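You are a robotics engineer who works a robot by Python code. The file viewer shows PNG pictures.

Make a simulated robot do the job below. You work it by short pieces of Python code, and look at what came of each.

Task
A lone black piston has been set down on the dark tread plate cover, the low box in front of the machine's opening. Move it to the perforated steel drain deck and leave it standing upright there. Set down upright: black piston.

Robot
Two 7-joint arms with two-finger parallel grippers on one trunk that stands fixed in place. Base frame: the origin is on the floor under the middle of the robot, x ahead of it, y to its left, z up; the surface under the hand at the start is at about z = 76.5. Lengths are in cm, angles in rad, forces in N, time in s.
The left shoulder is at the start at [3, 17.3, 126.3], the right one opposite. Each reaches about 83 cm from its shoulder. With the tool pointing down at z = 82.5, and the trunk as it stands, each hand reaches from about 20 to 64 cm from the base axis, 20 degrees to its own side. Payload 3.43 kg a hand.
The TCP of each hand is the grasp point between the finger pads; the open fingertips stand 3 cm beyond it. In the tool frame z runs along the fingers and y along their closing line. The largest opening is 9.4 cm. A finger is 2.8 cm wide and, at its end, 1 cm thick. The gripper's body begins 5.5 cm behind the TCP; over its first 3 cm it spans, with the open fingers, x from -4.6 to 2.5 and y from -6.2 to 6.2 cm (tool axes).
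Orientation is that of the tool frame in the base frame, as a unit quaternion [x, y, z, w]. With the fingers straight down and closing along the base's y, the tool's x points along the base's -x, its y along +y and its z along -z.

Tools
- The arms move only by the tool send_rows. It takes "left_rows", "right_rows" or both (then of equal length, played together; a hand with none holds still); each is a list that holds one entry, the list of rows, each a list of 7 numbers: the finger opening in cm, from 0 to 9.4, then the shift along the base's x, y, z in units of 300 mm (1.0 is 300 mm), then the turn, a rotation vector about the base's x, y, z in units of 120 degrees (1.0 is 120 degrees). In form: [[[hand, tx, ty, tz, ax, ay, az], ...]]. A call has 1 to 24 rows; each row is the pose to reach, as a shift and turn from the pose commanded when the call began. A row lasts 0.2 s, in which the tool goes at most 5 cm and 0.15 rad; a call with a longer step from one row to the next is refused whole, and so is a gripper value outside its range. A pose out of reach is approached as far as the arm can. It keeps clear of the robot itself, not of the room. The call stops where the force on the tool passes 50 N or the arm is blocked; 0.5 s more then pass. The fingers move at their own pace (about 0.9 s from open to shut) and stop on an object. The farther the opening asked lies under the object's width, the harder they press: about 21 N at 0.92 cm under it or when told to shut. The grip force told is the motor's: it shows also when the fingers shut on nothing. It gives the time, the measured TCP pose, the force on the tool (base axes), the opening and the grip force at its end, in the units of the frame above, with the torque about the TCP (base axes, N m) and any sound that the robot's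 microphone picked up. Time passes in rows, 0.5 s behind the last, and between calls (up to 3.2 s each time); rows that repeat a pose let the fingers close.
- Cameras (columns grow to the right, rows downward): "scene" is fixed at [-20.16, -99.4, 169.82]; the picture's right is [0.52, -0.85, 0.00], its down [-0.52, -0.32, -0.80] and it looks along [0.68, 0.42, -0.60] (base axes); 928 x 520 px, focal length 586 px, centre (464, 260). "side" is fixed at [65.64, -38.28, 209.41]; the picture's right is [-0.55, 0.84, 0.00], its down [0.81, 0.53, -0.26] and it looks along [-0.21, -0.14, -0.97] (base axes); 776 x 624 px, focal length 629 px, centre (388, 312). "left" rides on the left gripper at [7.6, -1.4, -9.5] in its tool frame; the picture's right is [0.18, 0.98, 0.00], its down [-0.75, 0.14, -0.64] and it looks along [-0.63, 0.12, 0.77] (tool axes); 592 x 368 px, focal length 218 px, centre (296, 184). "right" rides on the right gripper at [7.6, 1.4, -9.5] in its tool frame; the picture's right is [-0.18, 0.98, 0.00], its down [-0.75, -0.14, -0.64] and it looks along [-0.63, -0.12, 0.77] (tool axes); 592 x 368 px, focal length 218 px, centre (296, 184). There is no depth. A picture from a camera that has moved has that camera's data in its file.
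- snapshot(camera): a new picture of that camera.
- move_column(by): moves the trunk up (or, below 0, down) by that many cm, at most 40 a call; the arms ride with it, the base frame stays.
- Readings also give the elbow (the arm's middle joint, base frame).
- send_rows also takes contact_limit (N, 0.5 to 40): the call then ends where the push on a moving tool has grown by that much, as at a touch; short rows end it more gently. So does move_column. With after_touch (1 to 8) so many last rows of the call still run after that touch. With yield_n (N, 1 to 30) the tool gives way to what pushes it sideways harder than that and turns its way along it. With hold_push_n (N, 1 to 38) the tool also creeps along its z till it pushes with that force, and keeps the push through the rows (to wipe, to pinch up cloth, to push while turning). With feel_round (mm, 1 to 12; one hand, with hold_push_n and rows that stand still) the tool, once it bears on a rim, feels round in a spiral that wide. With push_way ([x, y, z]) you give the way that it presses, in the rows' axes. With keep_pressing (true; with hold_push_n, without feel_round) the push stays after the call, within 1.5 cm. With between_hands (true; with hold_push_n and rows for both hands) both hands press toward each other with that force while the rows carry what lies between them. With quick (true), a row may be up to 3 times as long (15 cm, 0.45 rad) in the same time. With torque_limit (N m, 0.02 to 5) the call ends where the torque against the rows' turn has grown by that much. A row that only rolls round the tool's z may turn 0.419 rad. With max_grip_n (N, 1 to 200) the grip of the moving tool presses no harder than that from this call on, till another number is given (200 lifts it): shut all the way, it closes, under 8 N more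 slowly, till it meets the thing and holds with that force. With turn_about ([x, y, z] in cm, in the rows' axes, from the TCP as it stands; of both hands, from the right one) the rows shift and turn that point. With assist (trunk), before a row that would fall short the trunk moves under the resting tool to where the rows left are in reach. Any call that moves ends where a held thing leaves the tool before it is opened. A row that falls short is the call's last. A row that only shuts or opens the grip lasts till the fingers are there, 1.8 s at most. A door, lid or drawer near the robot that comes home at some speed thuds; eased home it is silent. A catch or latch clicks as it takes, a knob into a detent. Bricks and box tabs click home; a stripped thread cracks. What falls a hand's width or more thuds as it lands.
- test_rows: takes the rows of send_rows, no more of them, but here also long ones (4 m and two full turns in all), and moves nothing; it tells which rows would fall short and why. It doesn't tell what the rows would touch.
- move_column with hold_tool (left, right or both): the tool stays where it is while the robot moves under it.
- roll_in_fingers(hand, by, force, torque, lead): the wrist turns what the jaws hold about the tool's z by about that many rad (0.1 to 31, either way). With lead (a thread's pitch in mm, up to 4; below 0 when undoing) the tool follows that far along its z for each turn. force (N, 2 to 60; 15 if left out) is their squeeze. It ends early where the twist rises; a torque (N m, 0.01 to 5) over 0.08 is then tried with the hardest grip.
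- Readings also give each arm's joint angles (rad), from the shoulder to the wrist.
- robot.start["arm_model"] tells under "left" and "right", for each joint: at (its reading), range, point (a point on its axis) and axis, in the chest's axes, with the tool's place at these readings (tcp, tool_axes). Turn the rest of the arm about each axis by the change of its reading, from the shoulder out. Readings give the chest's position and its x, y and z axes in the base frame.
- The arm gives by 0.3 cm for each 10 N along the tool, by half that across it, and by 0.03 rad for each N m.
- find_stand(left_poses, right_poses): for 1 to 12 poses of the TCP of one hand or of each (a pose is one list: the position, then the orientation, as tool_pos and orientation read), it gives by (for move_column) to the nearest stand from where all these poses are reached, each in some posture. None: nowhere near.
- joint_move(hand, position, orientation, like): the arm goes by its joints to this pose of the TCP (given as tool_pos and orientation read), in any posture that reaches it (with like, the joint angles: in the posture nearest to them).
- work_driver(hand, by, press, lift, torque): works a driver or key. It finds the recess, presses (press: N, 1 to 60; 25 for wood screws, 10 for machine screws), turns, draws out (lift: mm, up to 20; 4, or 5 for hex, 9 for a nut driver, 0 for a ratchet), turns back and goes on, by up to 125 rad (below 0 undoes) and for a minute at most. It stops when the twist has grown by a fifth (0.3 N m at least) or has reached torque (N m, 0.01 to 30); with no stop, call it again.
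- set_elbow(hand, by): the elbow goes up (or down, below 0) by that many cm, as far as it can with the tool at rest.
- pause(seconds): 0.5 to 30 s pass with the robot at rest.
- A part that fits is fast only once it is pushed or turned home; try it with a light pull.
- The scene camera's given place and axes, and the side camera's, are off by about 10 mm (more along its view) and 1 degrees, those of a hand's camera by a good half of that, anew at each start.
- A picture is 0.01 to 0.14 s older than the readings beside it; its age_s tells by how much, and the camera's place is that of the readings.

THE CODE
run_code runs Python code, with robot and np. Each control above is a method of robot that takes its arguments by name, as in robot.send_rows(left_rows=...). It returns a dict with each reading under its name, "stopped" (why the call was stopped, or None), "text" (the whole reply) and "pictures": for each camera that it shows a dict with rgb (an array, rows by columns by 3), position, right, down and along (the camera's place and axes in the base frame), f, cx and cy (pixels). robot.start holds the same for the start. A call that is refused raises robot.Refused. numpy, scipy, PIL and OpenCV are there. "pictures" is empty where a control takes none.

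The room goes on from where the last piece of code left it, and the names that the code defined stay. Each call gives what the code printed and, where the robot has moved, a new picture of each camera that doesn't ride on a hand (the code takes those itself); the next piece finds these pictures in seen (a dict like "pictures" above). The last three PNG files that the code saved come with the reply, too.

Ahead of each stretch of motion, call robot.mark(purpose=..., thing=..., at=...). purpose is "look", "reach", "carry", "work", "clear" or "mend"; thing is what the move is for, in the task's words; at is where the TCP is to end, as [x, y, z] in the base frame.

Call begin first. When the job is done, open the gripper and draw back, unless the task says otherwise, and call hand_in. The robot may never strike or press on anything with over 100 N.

Request:
begin()

```text
The code runs in /workdir/runs/start0.
time: 0.0
left_tool_pos: [42.87, -3.39, 128.49]
left_orientation: [0.0, 1.0, 0.0, 0.0]
left_force: [-0.2, -0.3, -0.3]
left_wrist_torque: [0.04, 0.01, 0.02]
left_opening: 9.42
left_gripper_force: 0.1
left_joint angles: [-0.674, 0.571, -0.11, 1.499, -0.243, 1.278, 0.67]
left_elbow: [19.06, 14.1, 154.01]
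right_tool_pos: [14.65, -52.59, 127.49]
right_orientation: [0.001, 1.0, 0.0, 0.0]
right_force: [-1.1, -0.8, -0.4]
right_wrist_torque: [0.0, -0.04, 0.01]
right_opening: 9.37
right_gripper_force: 0.0
right_joint angles: [1.009, -0.164, -0.113, 1.85, -0.183, 1.141, -1.075]
right_elbow: [1.64, -27.33, 157.26]
trunk travel left (down, up): [-38.0, 3.0]
chest position: [0.04, -0.06, 126.44]
chest axes: [[1.0, 0.0002, 0.0], [-0.0002, 1.0, 0.0], [0.0, 0.0, 1.0]]
at 0 s; pictures: scene, side
```

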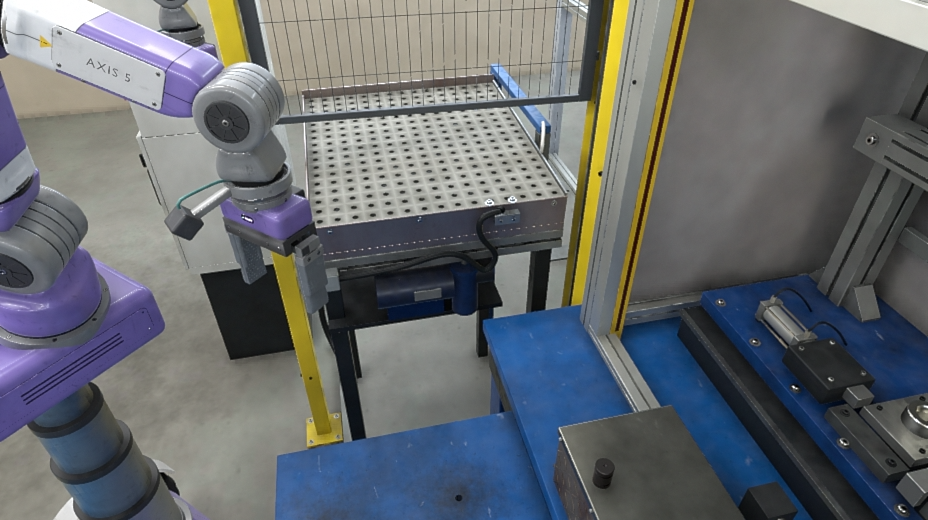

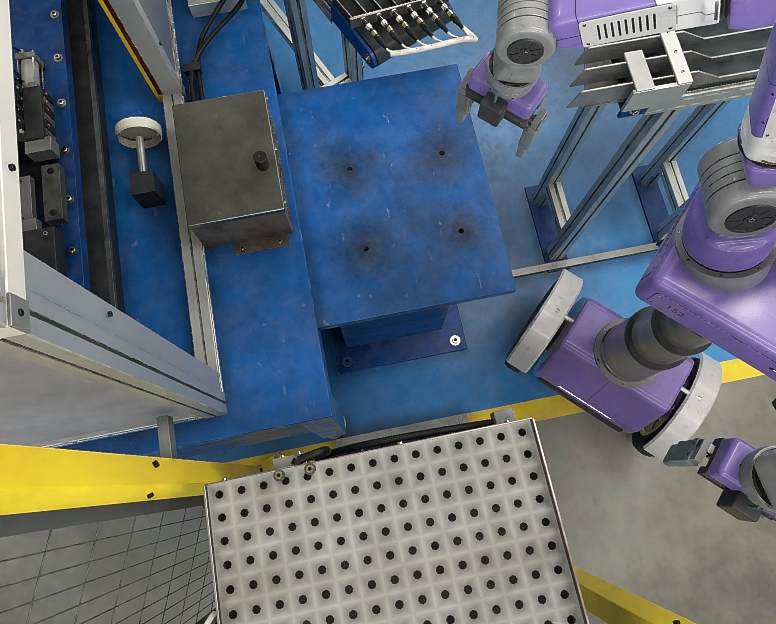

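```python
from PIL import Image
import cv2
print(robot.start.keys())
print(robot.start['arm_model'])
P={}
for c in ['scene','side','left','right']:
    r=robot.snapshot(camera=c)
    p=r['pictures'][c]; P[c]=p
    print(c,{k:v for k,v in p.items() if k!='rgb'})
    Image.fromarray(p['rgb']).save(f'{c}0.png')
def crop(p,box,s,name):
    im=Image.fromarray(p['rgb']).crop(box); im=im.resize((im.width*s,im.height*s),Image.BICUBIC); im.save(name)
crop(P['scene'],(540,400,700,520),6,'a.png')
crop(P['side'],(200,110,320,230),7,'b.png')
```

```text
dict_keys(['stopped', 'text', 'time', 'left_tool_pos', 'left_orientation', 'left_force', 'left_wrist_torque', 'left_opening', 'left_gripper_force', 'left_joint angles', 'left_elbow', 'right_tool_pos', 'right_orientation', 'right_force', 'right_wrist_torque', 'right_opening', 'right_gripper_force', 'right_joint angles', 'right_elbow', 'trunk travel left (down, up)', 'chest position', 'chest axes', 'pictures', 'arm_model'])
{'left': {'at': [-0.6737, 0.5702, -0.11048, 1.49976, -0.24312, 1.27688, 0.66951], 'range': [[-2.25147, 2.25147], [-1.46608, 2.05949], [-2.56563, 2.56563], [0.03491, 2.56563], [-2.86234, 2.86234], [-2.00713, 2.00713], [-3.00197, 3.00197]], 'point': [[3.0, 11.92, -14.85], [3.0, 17.34, 0.0], [7.08, 17.08, 8.77], [19.17, 14.34, 27.96], [27.63, 8.74, 28.5], [42.82, -3.28, 22.65], [42.82, -3.28, 15.65]], 'axis': [[0.0, 0.3429, 0.9394], [0.6239, 0.7341, -0.268], [-0.4219, 0.0277, -0.9062], [0.5476, 0.8045, -0.2303], [-0.7508, 0.5938, 0.2893], [0.6204, 0.7843, 0.0001], [-0.0003, 0.0001, 1.0]], 'slides': [False, False, False, False, False, False, False], 'tcp': [42.83, -3.28, 2.15], 'tool_axes': [[-1.0, -0.0003, -0.0003], [-0.0003, 1.0, -0.0001], [0.0003, -0.0001, -1.0]]}, 'right': {'at': [1.00932, -0.16389, -0.11397, 1.85005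, -0.18378, 1.14232, -1.07442], 'range': [[-2.25147, 2.25147], [-1.46608, 2.05949], [-2.56563, 2.56563], [0.03491, 2.56563], [-2.86234, 2.86234], [-2.00713, 2.00713], [-3.00197, 3.00197]], 'point': [[3.0, -11.92, -14.85], [3.0, -17.34, 0.0], [2.16, -19.36, 9.42], [1.71, -27.23, 30.86], [5.95, -36.43, 30.08], [14.72, -52.62, 21.67], [14.72, -52.62, 14.67]], 'axis': [[0.0, 0.3429, -0.9394], [0.8465, 0.5001, 0.1826], [-0.0869, -0.2085, 0.9742], [0.9007, 0.4013, 0.1663], [0.4331, -0.7998, -0.4156], [0.8794, 0.4762, 0.0], [-0.0001, 0.0001, -1.0]], 'slides': [False, False, False, False, False, False, False], 'tcp': [14.72, -52.62, 1.17], 'tool_axes': [[-1.0, 0.0, 0.0001], [0.0, 1.0, 0.0001], [-0.0001, 0.0001, -1.0]]}}
scene {'position': array([-20.16, -99.4 , 169.82]), 'right': array([ 0.5243, -0.8515,  0.    ]), 'down': array([-0.5151, -0.3172, -0.7963]), 'along': array([ 0.6781,  0.4175, -0.6049]), 'f': 585.5, 'cx': 464.0, 'cy': 260.0, 'age_s': 0.1}
side {'position': array([ 65.64, -38.28, 209.41]), 'right': array([-0.5495,  0.8355,  0.    ]), 'down': array([ 0.8076,  0.5311, -0.2564]), 'along': array([-0.2142, -0.1409, -0.9666]), 'f': 629.1, 'cx': 388.0, 'cy': 312.0, 'age_s': 0.126}
left {'position': array([ 35.34,  -4.66, 138.02]), 'right': array([-1.839e-01,  9.829e-01, -2.000e-04]), 'down': array([0.7537, 0.1412, 0.6418]), 'along': array([ 0.6309,  0.1179, -0.7668]), 'f': 218.4, 'cx': 296.0, 'cy': 184.0, 'age_s': 0.129}
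right {'position': array([  6.99, -51.13, 137.09]), 'right': array([ 0.1836,  0.983 , -0.0011]), 'down': array([ 0.7531, -0.1399,  0.6428]), 'along': array([ 0.6318, -0.1188, -0.7659]), 'f': 218.4, 'cx': 296.0, 'cy': 184.0, 'age_s': 0.123}
at 0 s; pictures: right0.png, a.png, b.png
```

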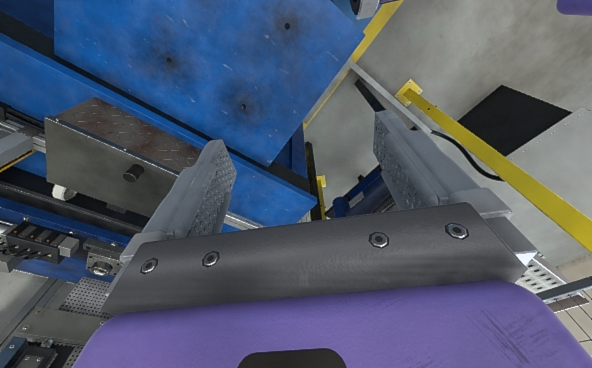

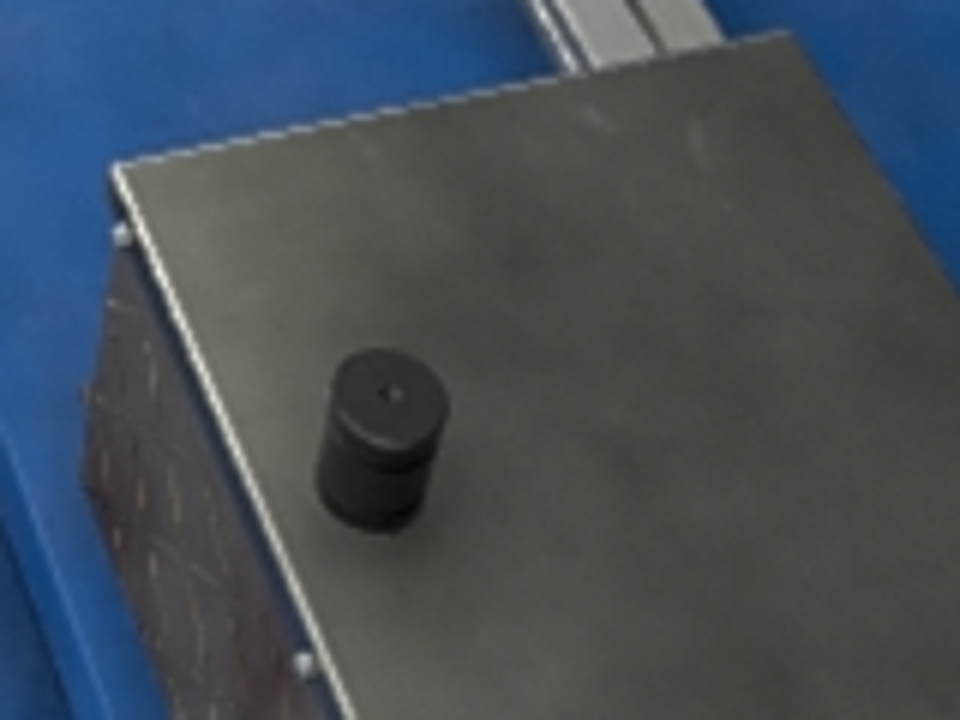

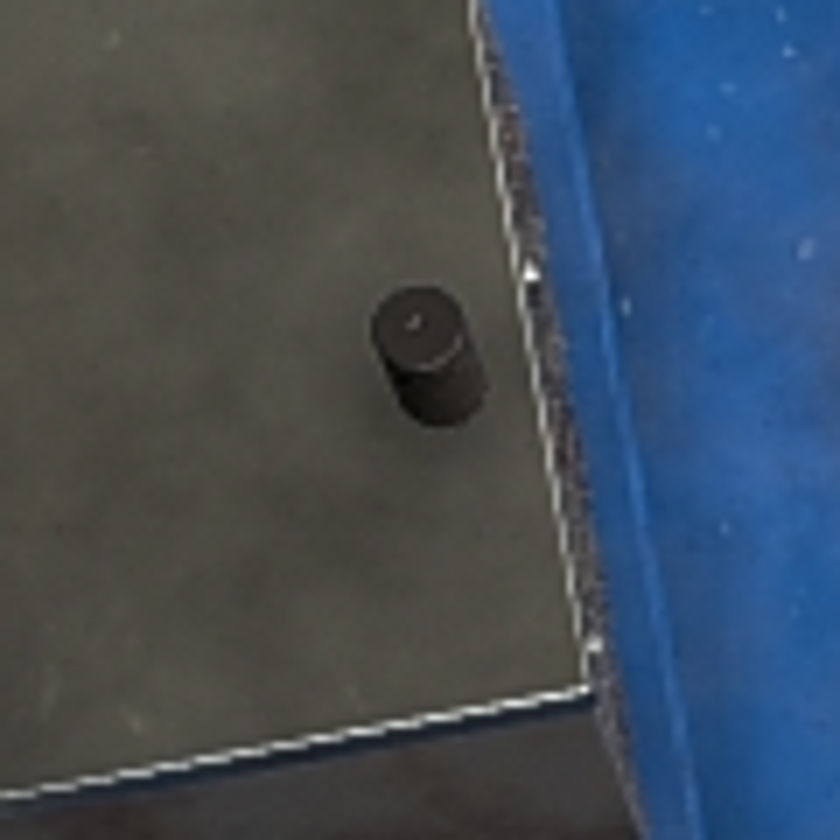

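View /workdir/runs/start0/left0.png

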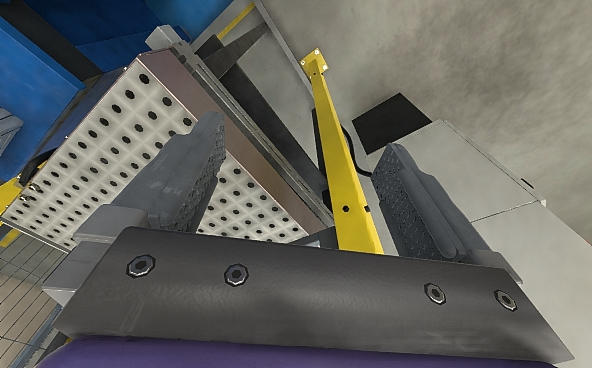

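```python
def ray(p,u,v):
    d=p['along']+p['right']*(u-p['cx'])/p['f']+p['down']*(v-p['cy'])/p['f']
    return np.array(p['position'],float),d/np.linalg.norm(d)
def tri(*obs):
    A=np.zeros((3,3));b=np.zeros(3)
    R=[ray(*o) for o in obs]
    for o,d in R:
        M=np.eye(3)-np.outer(d,d);A+=M;b+=M@o
    x=np.linalg.solve(A,b)
    return x.round(2),[round(float(np.linalg.norm(np.cross(x-o,d))),2) for o,d in R]
def proj(p,x):
    d=np.array(x,float)-p['position'];z=d@p['along']
    return np.array([p['cx']+p['f']*(d@p['right'])/z,p['cy']+p['f']*(d@p['down'])/z]).round(1)
def atz(p,u,v,z):
    o,d=ray(p,u,v);return (o+d*(z-o[2])/d[2]).round(2)
sc,sd,L,Rr=P['scene'],P['side'],P['left'],P['right']
print('top',tri((sc,540+390/6,400+395/6),(sd,200+416/7,110+326/7)))
print('box corner',tri((sc,540+117/6,400+167/6),(sd,200+588/7,110+690/7)))
print('box corner far',tri((sc,540+789/6,400+34/6),(sd,188,226)))
print('hole',tri((sc,458.5,497.5),(sd,366,249)))
print('table corner',tri((sc,277,456),(sd,514,291)))
print('deck corner',tri((sc,566,196),(sd,206,485)))
print('deck bolt',tri((sc,512,200),(sd,280,476)))
print('deck bolt',tri((sc,490,202),(sd,310,469)))
crop(Rr,(80,130,180,220),9,'a.png')
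crop(sc,(260,40,620,340),3,'b.png')
crop(L,(0,0,592,368),2,'c.png')
```

```text
top (array([ 29.08, -91.64, 100.13]), [0.23, 0.23])
box corner (array([ 34.25, -82.96,  96.35]), [0.14, 0.14])
box corner far (array([ 47.36, -96.22,  96.32]), [0.23, 0.23])
hole (array([ 26.6 , -69.69,  76.54]), [0.15, 0.15])
table corner (array([ 16.46, -36.83,  75.91]), [0.32, 0.32])
deck corner (array([ 82.27, -61.84, 105.65]), [0.12, 0.12])
deck bolt (array([ 74.7 , -52.86, 105.71]), [0.06, 0.06])
deck bolt (array([ 71.2 , -49.5 , 105.96]), [0.02, 0.02])
at 0 s; pictures: a.png, b.png, c.png
```

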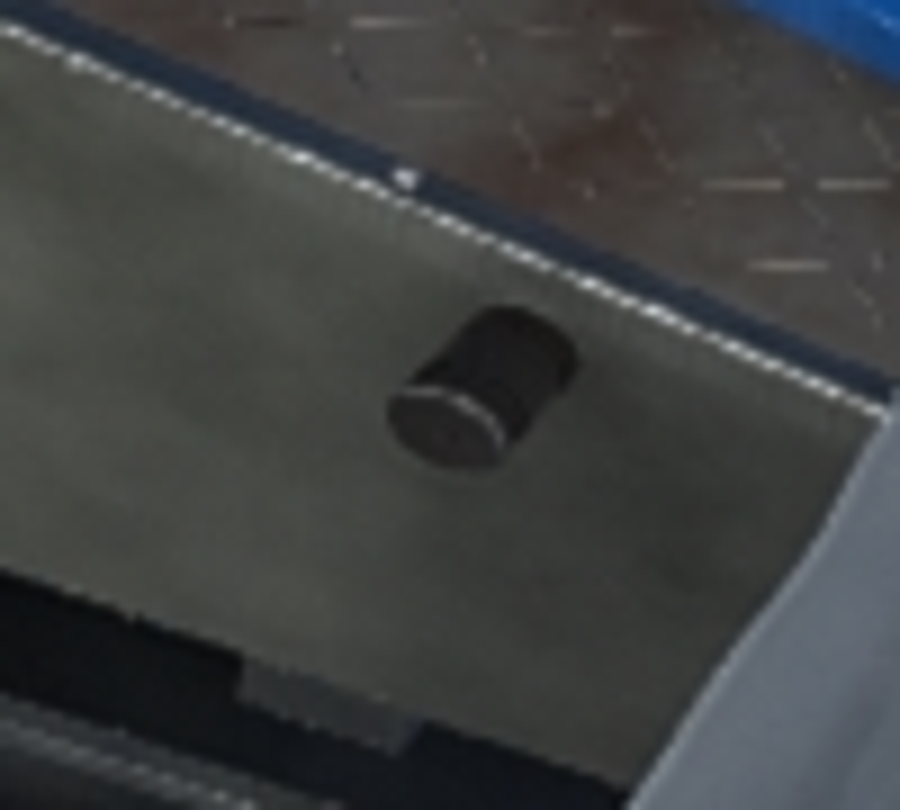

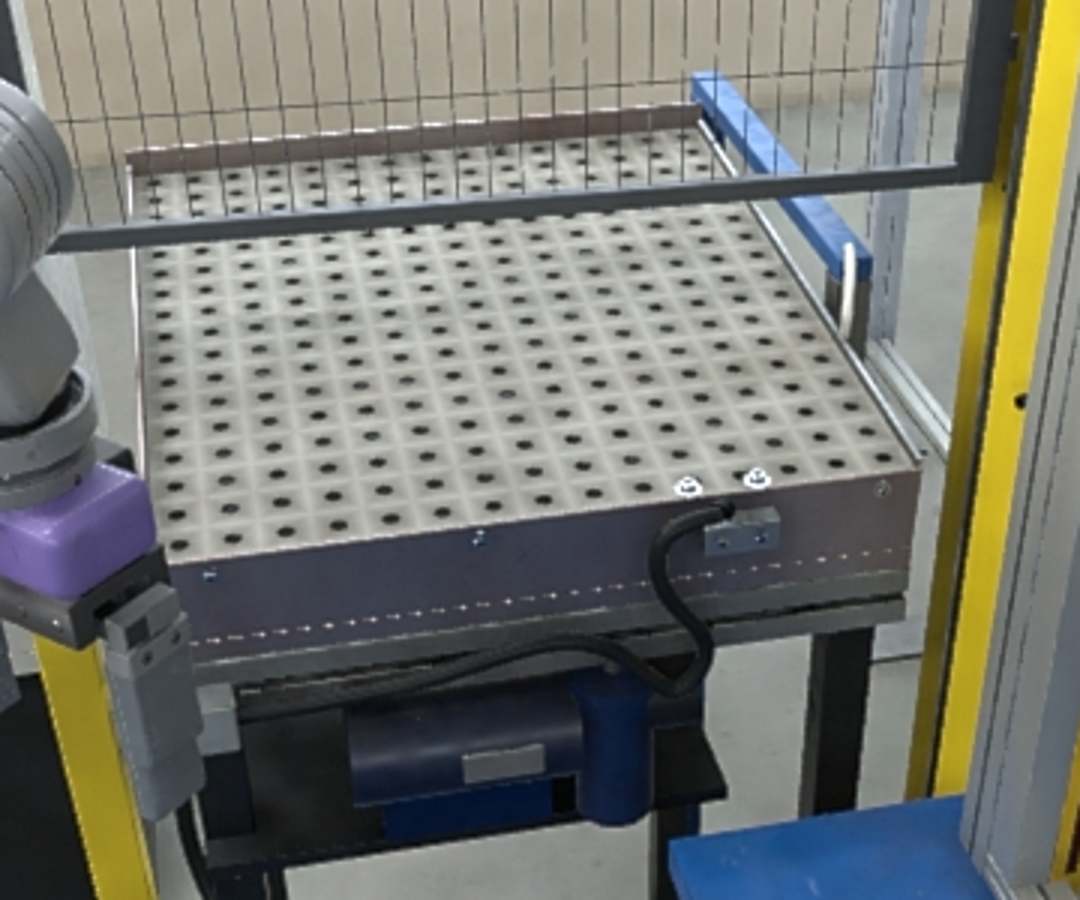

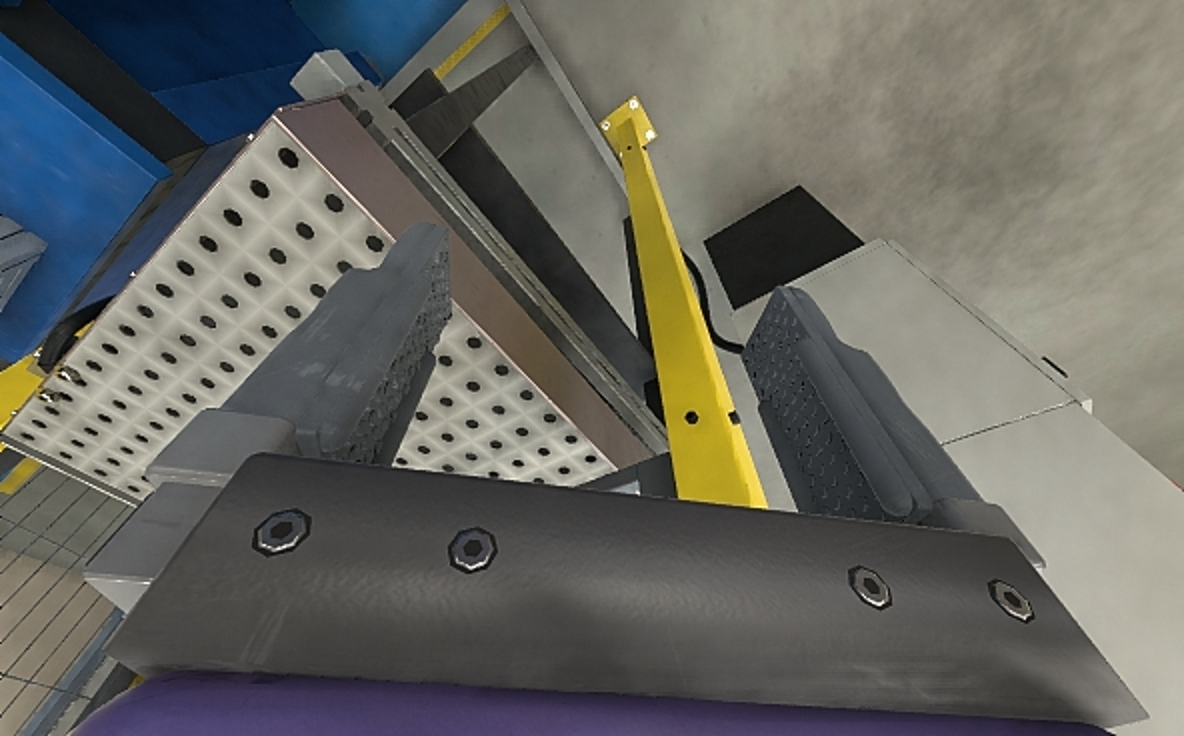

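```python
from scipy.spatial.transform import Rotation as Rot
from scipy.optimize import least_squares
print('top3',tri((sc,540+390/6,400+395/6),(sd,200+416/7,110+326/7),(Rr,80+447/9,130+428/9)))
print('deck near corner',tri((sd,534,418),(L,138,57)))
print('deck hole1',tri((sd,522,432),(L,144,79),(sc,260+180/3,40+545/3)))
print('deck hole2',tri((sd,501,437),(L,130,94),(sc,260+233/3,40+538/3)))
print('deck hole3',tri((sd,480,441),(L,116.5,108.5),(sc,260+286/3,40+532/3)))
AM=robot.start['arm_model']
def fk(h,q,chest=(0.04,-0.06,126.44)):
    m=AM[h];R=np.eye(3);t=np.zeros(3);pts=[]
    for i in range(7):
        a=np.array(m['axis'][i]);a/=np.linalg.norm(a);p=np.array(m['point'][i])
        pts.append(R@p+t+chest)
        Ri=Rot.from_rotvec(a*(q[i]-m['at'][i])).as_matrix()
        t=t+R@(p-Ri@p);R=R@Ri
    return R@np.array(m['tcp'])+t+chest, R@np.array(m['tool_axes']).T, np.array(pts)
for q4 in [0.035,0.1,0.2,0.3,0.4,0.5,0.6,0.8]:
    q=np.array(AM['right']['at']);q[3]=q4
    _,_,pts=fk('right',q);print(q4,np.linalg.norm(pts[5]-pts[1]).round(2))
def ori(az,pitch,camup=False):
    az,pitch=np.radians([az,pitch])
    z=np.array([np.cos(az)*np.cos(pitch),np.sin(az)*np.cos(pitch),-np.sin(pitch)])
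    y=np.array([-np.sin(az),np.cos(az),0])*(-1 if camup else 1)
    return Rot.from_matrix(np.c_[np.cross(y,z),y,z])
pist=np.array([29.1,-91.6,98.6])
for cu in (False,True):
  for pitch in (20,30,35,40,45,50):
    R=ori(-70.7,pitch,cu);p=pist-R.apply([0,0,1.3])
    r=robot.find_stand(right_poses=[list(p)+list(R.as_quat())])
    print(cu,pitch,r['text'])
crop(sd,(430,0,776,300),3,'a.png')
crop(sc,(140,120,360,330),5,'b.png')
crop(sd,(180,380,620,624),3,'c.png')
```

```text
top3 (array([ 29.07, -91.65, 100.21]), [0.25, 0.21, 0.06])
deck near corner (array([ 44.54, -23.68, 105.89]), [0.02, 0.02])
deck hole1 (array([ 47.51, -24.04, 105.42]), [0.07, 0.18, 0.17])
deck hole2 (array([ 50.03, -26.5 , 105.43]), [0.07, 0.15, 0.13])
deck hole3 (array([ 52.51, -29.03, 105.5 ]), [0.06, 0.05, 0.04])
0.035 62.11
0.1 62.28
0.2 62.4
0.3 62.36
0.4 62.18
0.5 61.83
0.6 61.33
0.8 59.88
False 20 by: -20.0
False 30 by: None
False 35 by: None
False 40 by: None
False 45 by: None
False 50 by: None
True 20 by: -20.0
True 30 by: None
True 35 by: None
True 40 by: None
True 45 by: None
True 50 by: None
at 0 s; pictures: scene, side, a.png, b.png, c.png
```

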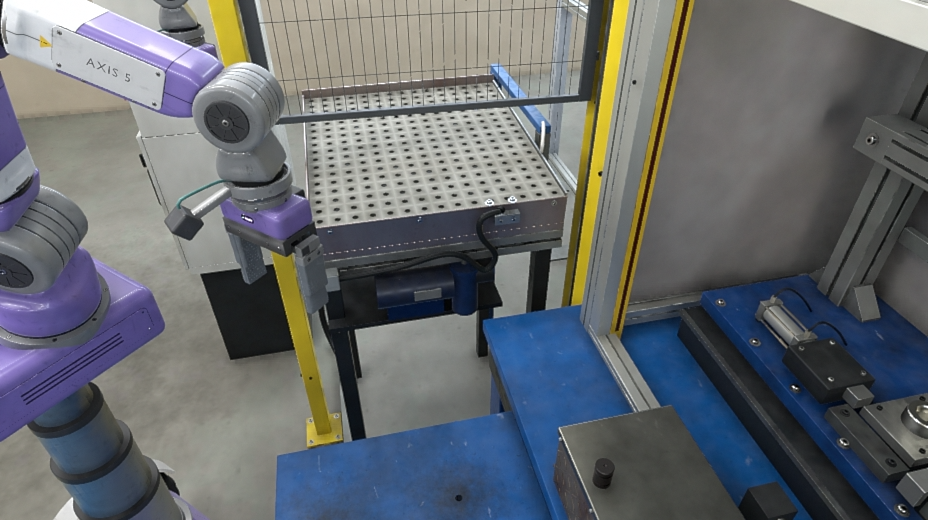

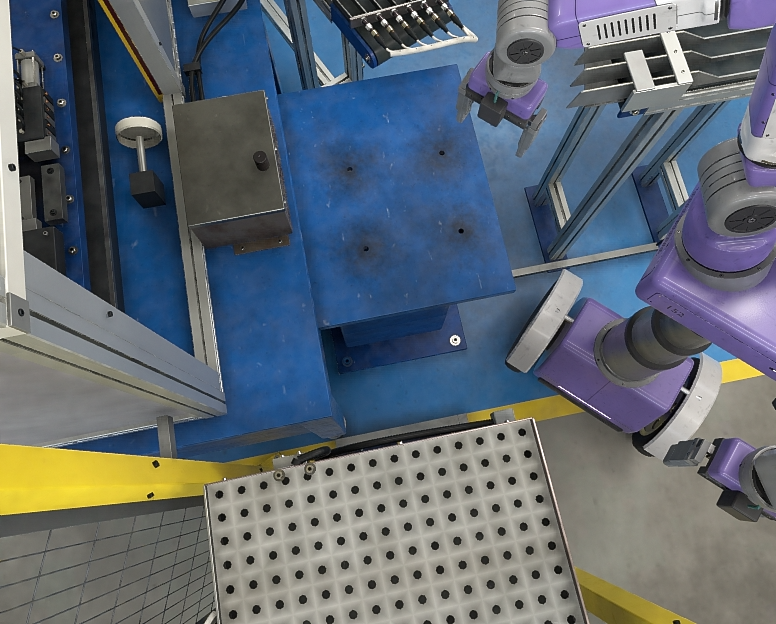

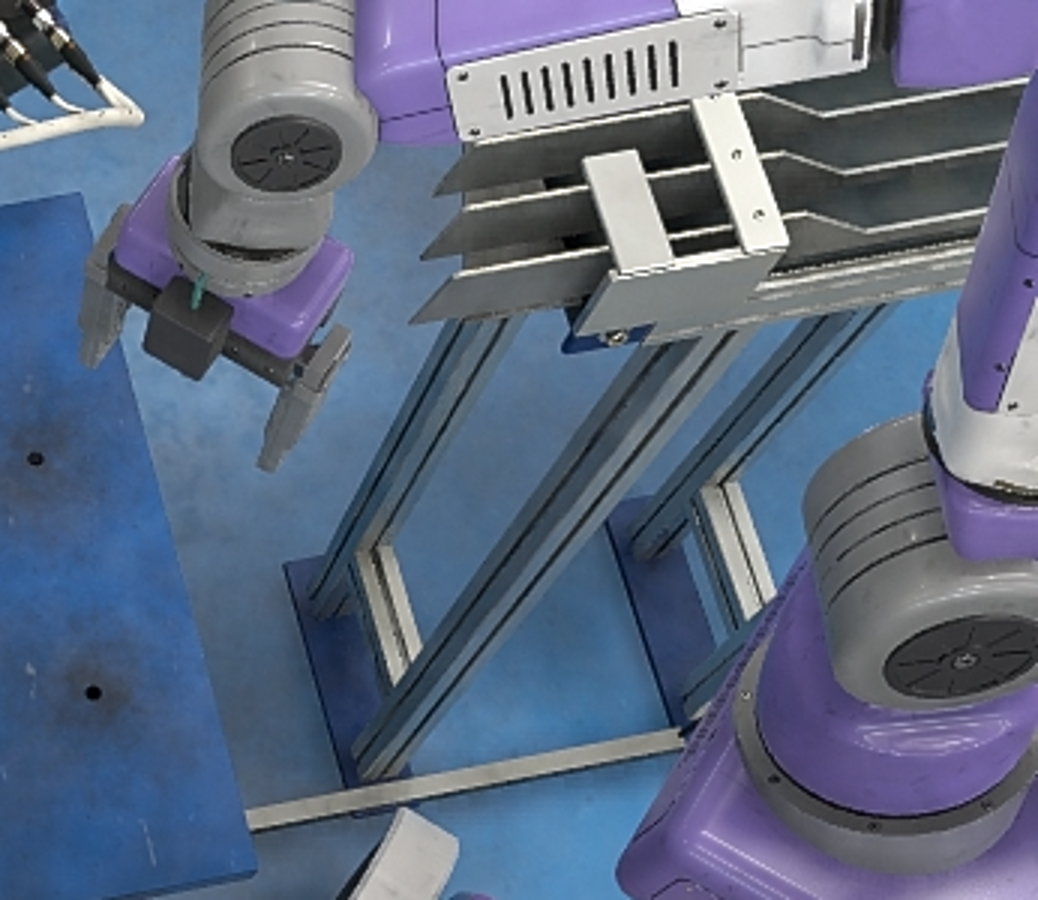

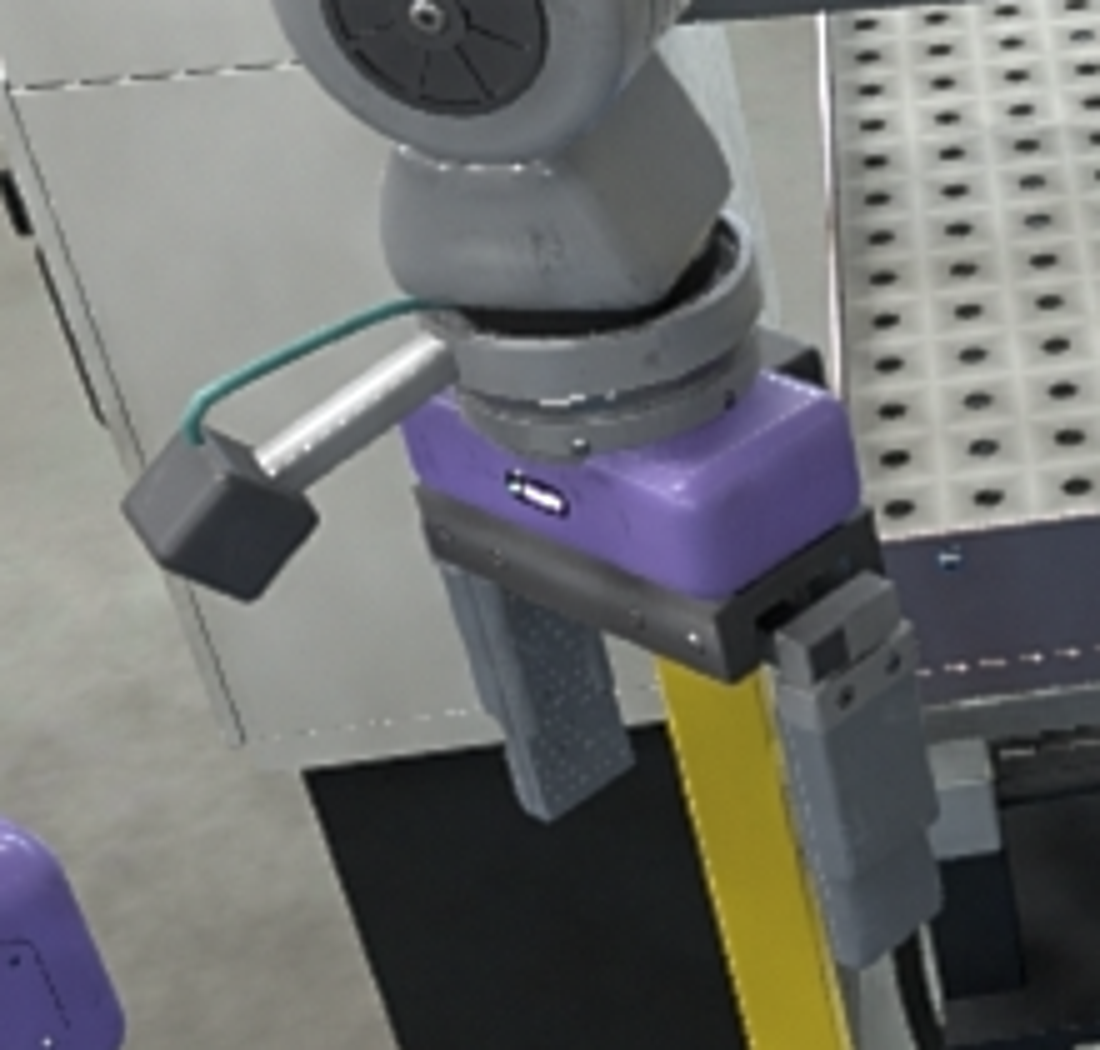

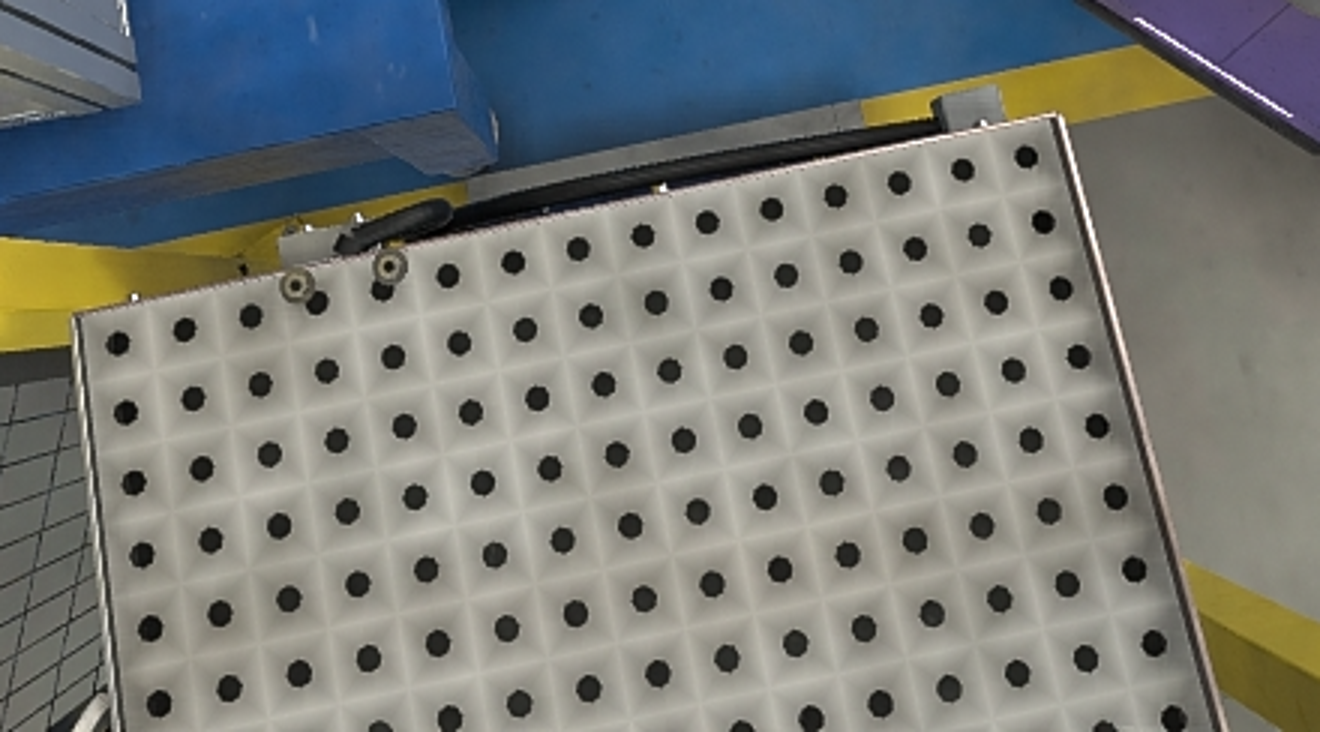

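```python
print('left post',tri((sc,324,432),(L,314,62)))
b=atz(sd,555,258,1);print('chute post',b)
for z in (80,90,95,100,105,110): print(z,proj(sd,[b[0],b[1],z]),atz(sd,567,107,z),atz(sd,575,65,z),atz(sd,690,83,z), 'cable',atz(sd,476,38,z))
for z in (110,115,120,125,130): print('fence',z,atz(sc,280,120,z),atz(sc,588,97,z),proj(sd,atz(sc,588,97,z)))
print('machine post',tri((sc,600,336),(sd,215,400)), atz(sc,582,322,80),atz(sd,226,414,80), tri((sc,484,321),(sd,332,416)))
R0=Rot.from_quat(robot.start['right_orientation']);p0=np.array(robot.start['right_tool_pos'])
def row(o,p,R,p0,R0):
    return [float(o)]+list((np.array(p)-p0)/30)+list((R*R0.inv()).as_rotvec()/np.radians(120))
for pitch in (20,25,30,35,40):
    R=ori(-70.7,pitch);p=pist-R.apply([0,0,1.3])+[0,0,18]
    print(pitch,np.linalg.norm(p-R.apply([0,0,20.5])-[3.04,-17.4,126.44]).round(1),robot.test_rows(right_rows=[[row(9,p,R,p0,R0)]])['text'])
```

```text
left post (array([60.9 ,  9.59, -2.34]), [1.46, 1.46])
chute post [-29.1  -30.49   1.  ]
80 [643.4 141.1] [-27.23 -49.45  80.  ] [-38.17 -53.38  80.  ] [-48.76 -28.37  80.  ] cable [-31.66 -76.93  80.  ]
90 [661.7 116.9] [-20.05 -48.59  90.  ] [-30.15 -52.22  90.  ] [-39.92 -29.14  90.  ] cable [-24.14 -73.94  90.  ]
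95 [671.9 103.4] [-16.47 -48.16  95.  ] [-26.14 -51.63  95.  ] [-35.5  -29.52  95.  ] cable [-20.38 -72.45  95.  ]
100 [682.9  88.8] [-12.88 -47.73 100.  ] [-22.13 -51.05 100.  ] [-31.08 -29.9  100.  ] cable [-16.62 -70.96 100.  ]
105 [694.7  73.2] [ -9.29 -47.29 105.  ] [-18.11 -50.47 105.  ] [-26.66 -30.29 105.  ] cable [-12.86 -69.46 105.  ]
110 [707.6  56.1] [ -5.7  -46.86 110.  ] [-14.1  -49.88 110.  ] [-22.24 -30.67 110.  ] cable [ -9.11 -67.97 110.  ]
fence 110 [ 71.7   10.42 110.  ] [125.41 -48.59 110.  ] [ 80.2 818.9]
fence 115 [ 64.02   1.24 115.  ] [113.24 -52.84 115.  ] [ 97.9 727.7]
fence 120 [ 56.34  -7.94 120.  ] [101.08 -57.09 120.  ] [116.3 632.8]
fence 125 [ 48.67 -17.12 125.  ] [ 88.91 -61.33 125.  ] [135.5 534.1]
fence 130 [ 40.99 -26.3  130.  ] [ 76.74 -65.58 130.  ] [155.5 431.2]
machine post (array([ 72.18, -76.66,  80.41]), [0.26, 0.26]) [ 74.87 -71.73  80.  ] [ 73.12 -72.93  80.  ] (array([ 61.59, -54.27,  82.33]), [0.08, 0.08])
20 58.2 every row is in reach
25 58.9 every row is in reach
30 59.8 every row is in reach
35 60.8 every row is in reach
40 62.1 every row is in reach
at 0 s; pictures: scene, side
```

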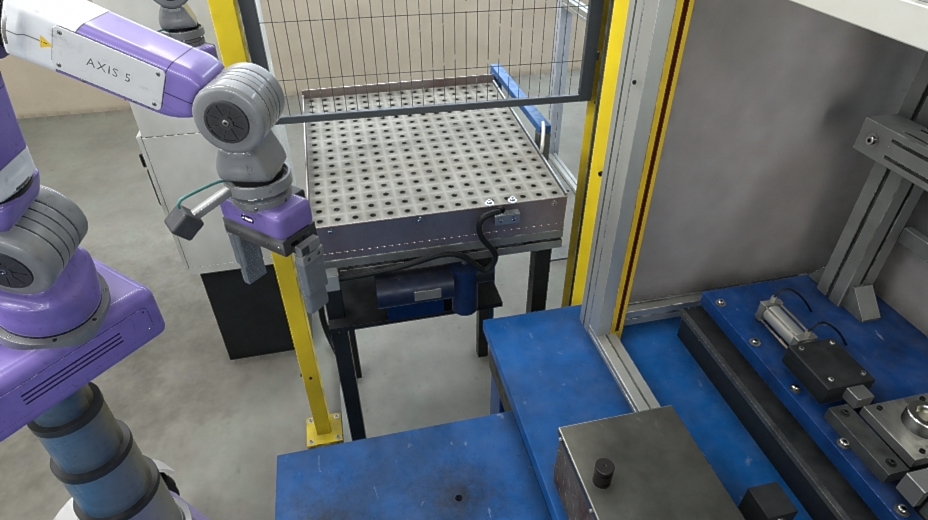

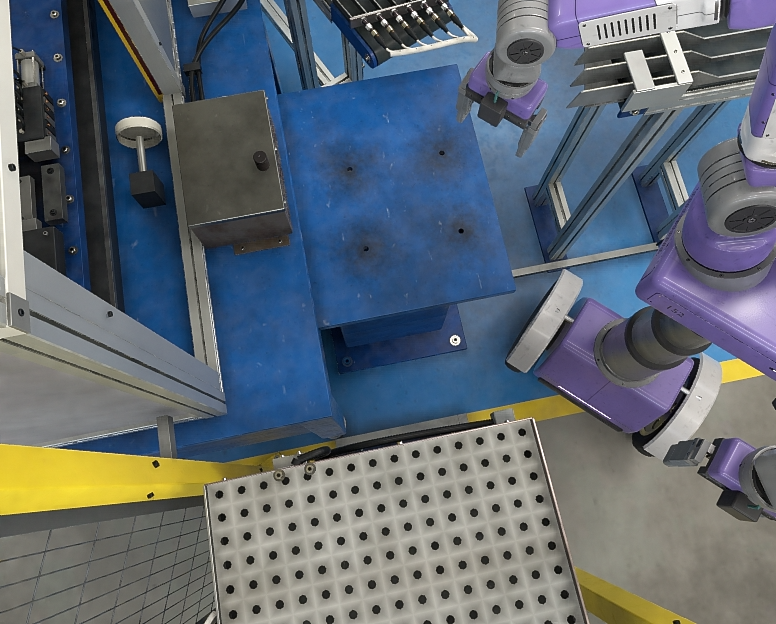

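```python
crop(sc,(130,0,720,180),2,'a.png')
crop(sd,(0,400,300,624),4,'b.png')
im=Image.new('RGB',(1400,840))
im.paste(Image.fromarray(L['rgb']).crop((0,170,110,368)).resize((466,840),Image.BICUBIC),(0,0))
im.paste(Image.fromarray(L['rgb']).crop((280,170,400,280)).resize((916,840),Image.BICUBIC),(480,0))
im.save('c.png')
print('left post bolt',tri((sc,285,263),(L,346,209)))
for z in (0,50,100,120,140): print(z,proj(sc,[59.5,8.5,z]),proj(L,[59.5,8.5,z]),proj(sd,[59.5,8.5,z]))
print('right post bolt',tri((sc,600,173),(sd,156,465)),tri((sc,600,173),(sd,150,495)))
print(proj(sc,robot.start['left_tool_pos']),proj(sd,robot.start['left_tool_pos']))
print(proj(sc,robot.start['right_tool_pos']),proj(sd,robot.start['right_tool_pos']))
```

```text
left post bolt (array([80.24, 22.17, 72.24]), [13.88, 13.88])
0 [318.6 434. ] [311.2  62. ] [523.5 546.8]
50 [293.  328.8] [318.   89.6] [567.5 568.9]
100 [256.4 178.5] [336.4 163.4] [653.8 612.1]
120 [236.9  98.7] [356.6 244.7] [717.2 643.9]
140 [213.5   2.4] [417.4 489.1] [820.1 695.5]
right post bolt (array([ 82.93, -68.18, 112.69]), [0.18, 0.18]) (array([ 87.3 , -66.88, 110.28]), [0.21, 0.21])
[199.5  97. ] [723.3 480.1]
[280.  267.9] [497.7 122.3]
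at 0 s; pictures: a.png, b.png, c.png
```

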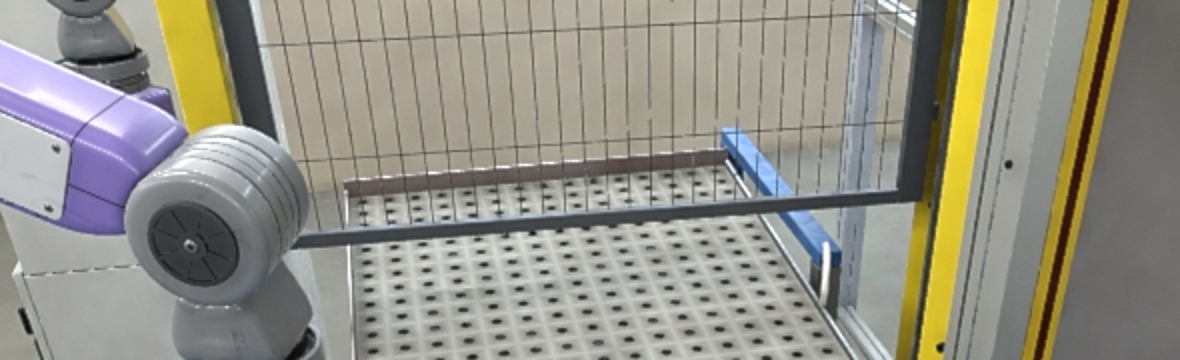

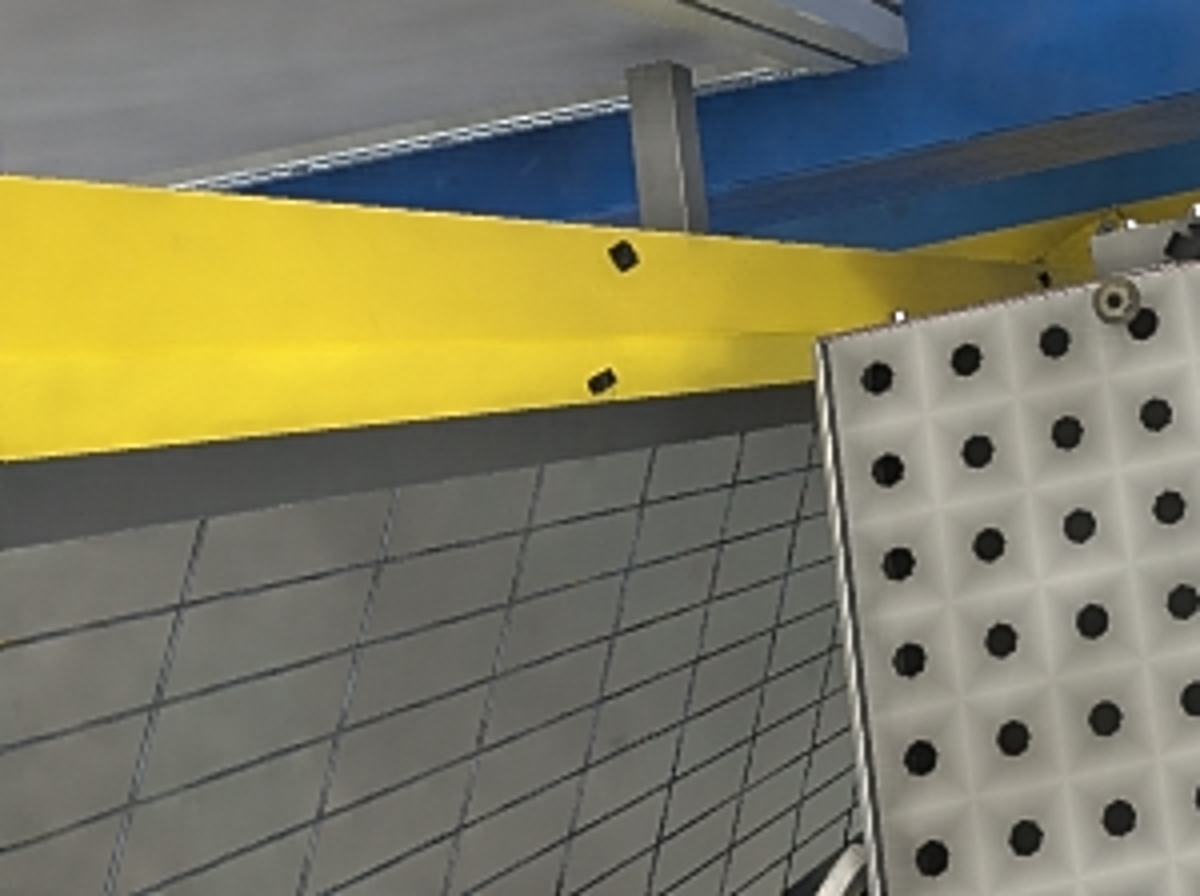

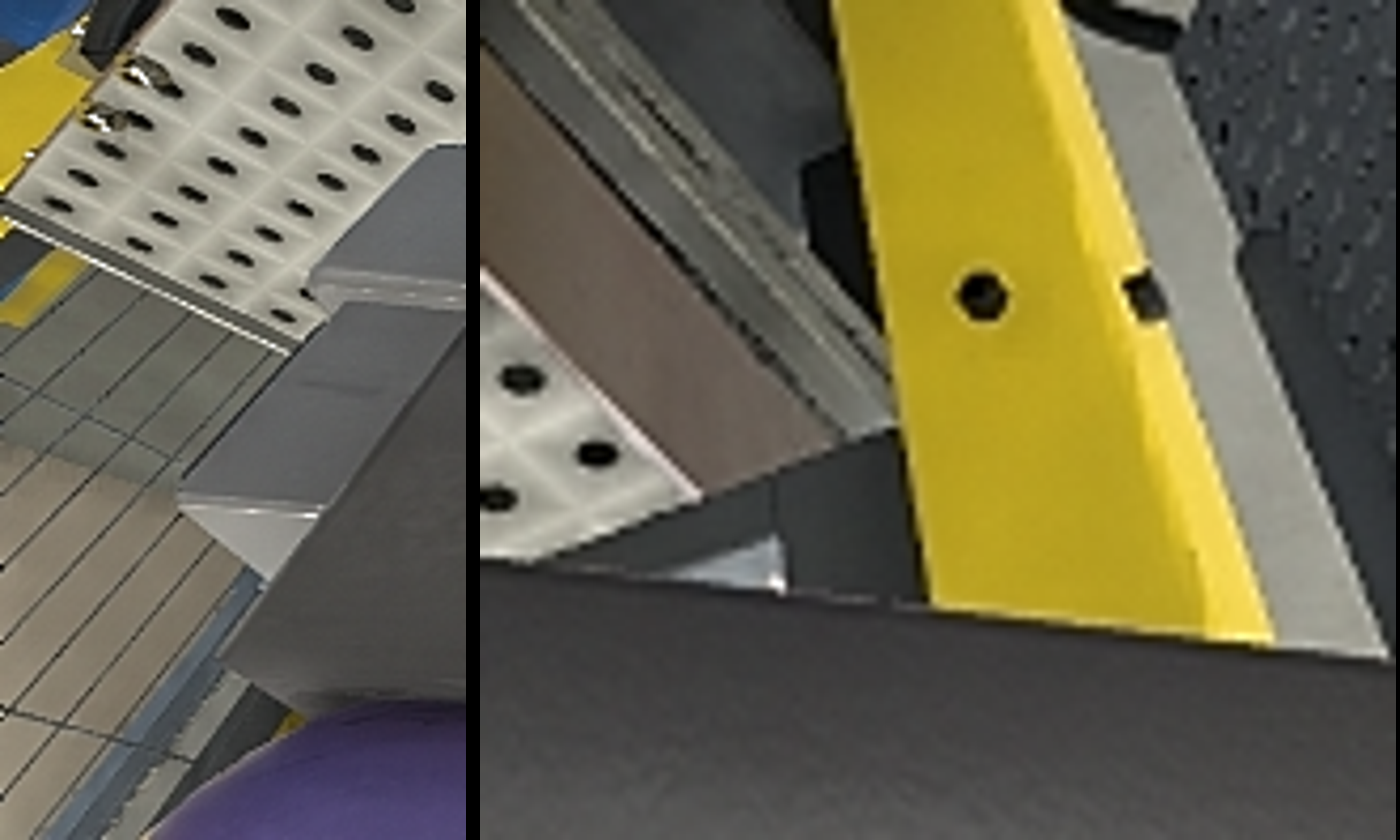

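```python
AZ=-70.7;PIT=35
Rg=ori(AZ,PIT);u=np.array([np.cos(np.radians(AZ)),np.sin(np.radians(AZ)),0])
grasp=np.array([29.07,-91.65,99.8])-1.0*u
pre=grasp-7*u+[0,0,4]
robot.mark(purpose='reach',thing='black piston',at=[float(v) for v in grasp])
r=robot.move_column(by=-15);print(r['text'])
def ease(t): return t*t*(3-2*t)
def line(p0,R0,p1,R1,o0,o1,n):
    rv=(R1*R0.inv()).as_rotvec();out=[]
    for i in range(1,n+1):
        s=ease(i/n);out.append(row(o0+(o1-o0)*s,p0+(p1-p0)*s,Rot.from_rotvec(rv*s)*R0,p0,R0))
    return out
pc=np.array(r['right_tool_pos']);Rc=Rot.from_quat(r['right_orientation'])
rows=line(pc,Rc,pre,Rg,9.4,6.5,17)
print(pre,robot.test_rows(right_rows=[rows])['text'])
```

```text
time: 2.4
left_tool_pos: [42.81, -3.16, 113.46]
left_orientation: [0.0, 1.0, 0.0, 0.0]
left_force: [0.7, -0.6, -0.2]
left_wrist_torque: [0.01, 0.02, -0.01]
left_opening: 9.42
left_gripper_force: 0.0
left_joint angles: [-0.674, 0.571, -0.108, 1.497, -0.244, 1.278, 0.67]
left_elbow: [19.09, 14.61, 139.11]
right_tool_pos: [14.72, -52.54, 112.48]
right_orientation: [0.001, 1.0, 0.0, 0.0]
right_force: [-0.5, 0.7, -0.3]
right_wrist_torque: [-0.04, -0.05, 0.01]
right_opening: 9.37
right_gripper_force: 0.1
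right_joint angles: [1.011, -0.164, -0.112, 1.848, -0.183, 1.143, -1.075]
right_elbow: [1.32, -27.53, 142.25]
trunk travel left (down, up): [-23.0, 18.0]
chest position: [0.02, -0.05, 111.4]
chest axes: [[1.0, 0.0, 0.0], [0.0, 1.0, 0.0], [0.0, 0.0, 1.0]]
[ 26.42588486 -84.09959239 103.8       ] every row is in reach
at 2 s; pictures: scene, side
```

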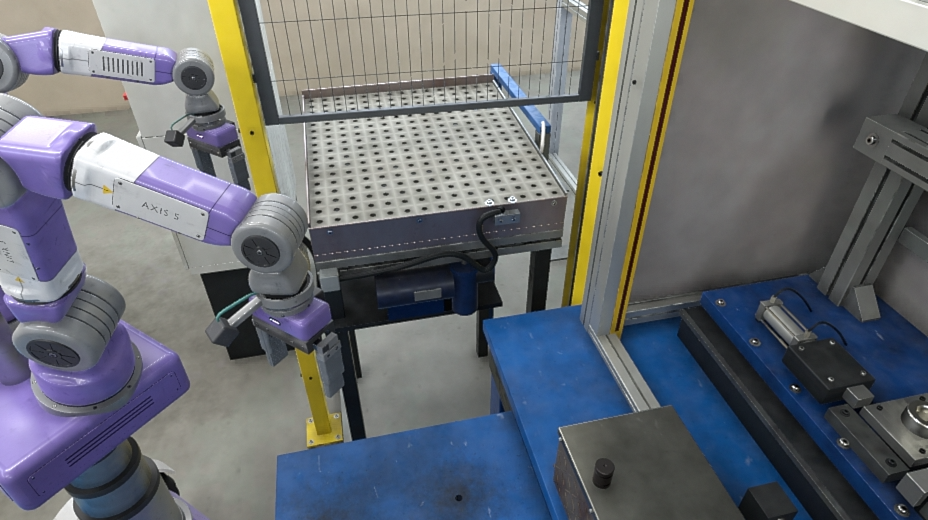

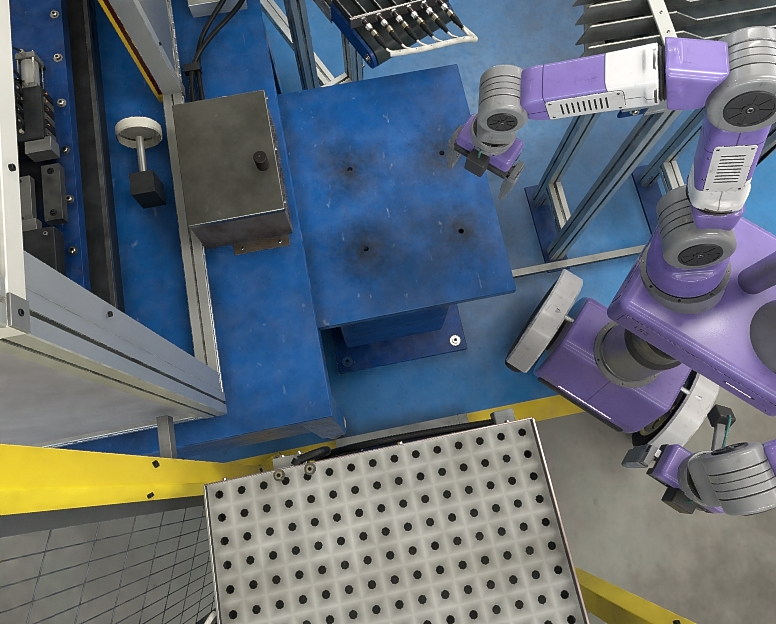

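```python
R1=robot.snapshot(camera='right')['pictures']['right']
L1=robot.snapshot(camera='left')['pictures']['left']
robot.mark(purpose='reach',thing='black piston',at=[float(v) for v in pre])
r=robot.send_rows(right_rows=[rows]);print(r['text'])
pc,Rc=pre.copy(),Rg
R2=robot.snapshot(camera='right')['pictures']['right']
print({k:v for k,v in R2.items() if k!='rgb'})
print(proj(R2,[29.07,-91.65,100.2]),proj(R2,[29.07,-91.65,96.35]))
crop(R2,(0,0,592,368),2,'a.png');crop(R1,(0,0,592,368),2,'b.png')
S2=robot.snapshot(camera='side')['pictures']['side'];crop(S2,(220,90,400,230),6,'c.png')
```

```text
time: 6.3
left_tool_pos: [42.79, -3.2, 113.48]
left_orientation: [0.0, 1.0, 0.0, 0.0]
left_force: [0.1, 0.5, -0.1]
left_wrist_torque: [0.0, -0.01, 0.02]
left_opening: 9.42
left_gripper_force: 0.1
left_joint angles: [-0.672, 0.571, -0.108, 1.499, -0.244, 1.278, 0.67]
left_elbow: [19.29, 14.22, 139.5]
right_tool_pos: [26.56, -84.18, 103.82]
right_orientation: [0.514, 0.722, -0.268, 0.378]
right_force: [-0.9, 0.3, 0.8]
right_wrist_torque: [-0.01, 0.01, 0.0]
right_opening: 6.6
right_gripper_force: 0.0
right_joint angles: [1.04, 0.569, -0.264, 1.267, 0.578, 0.031, -0.552]
right_elbow: [12.4, -42.98, 128.74]
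right joints allow a turn about the tool's z of: [4.189, -4.363]
trunk travel left (down, up): [-23.0, 18.0]
chest position: [0.03, -0.05, 111.39]
chest axes: [[1.0, 0.0, -0.0001], [0.0, 1.0, 0.0], [0.0001, 0.0, 1.0]]
{'position': array([ 23.83, -72.23, 103.04]), 'right': array([0.9627, 0.2234, 0.153 ]), 'down': array([-0.1667,  0.0437,  0.9851]), 'along': array([ 0.2133, -0.9737,  0.0793]), 'f': 218.4, 'cx': 296.0, 'cy': 184.0, 'age_s': 0.106}
[299.  134.1] [292.4  90.9]
at 6 s; pictures: scene, side, a.png, b.png, c.png
```

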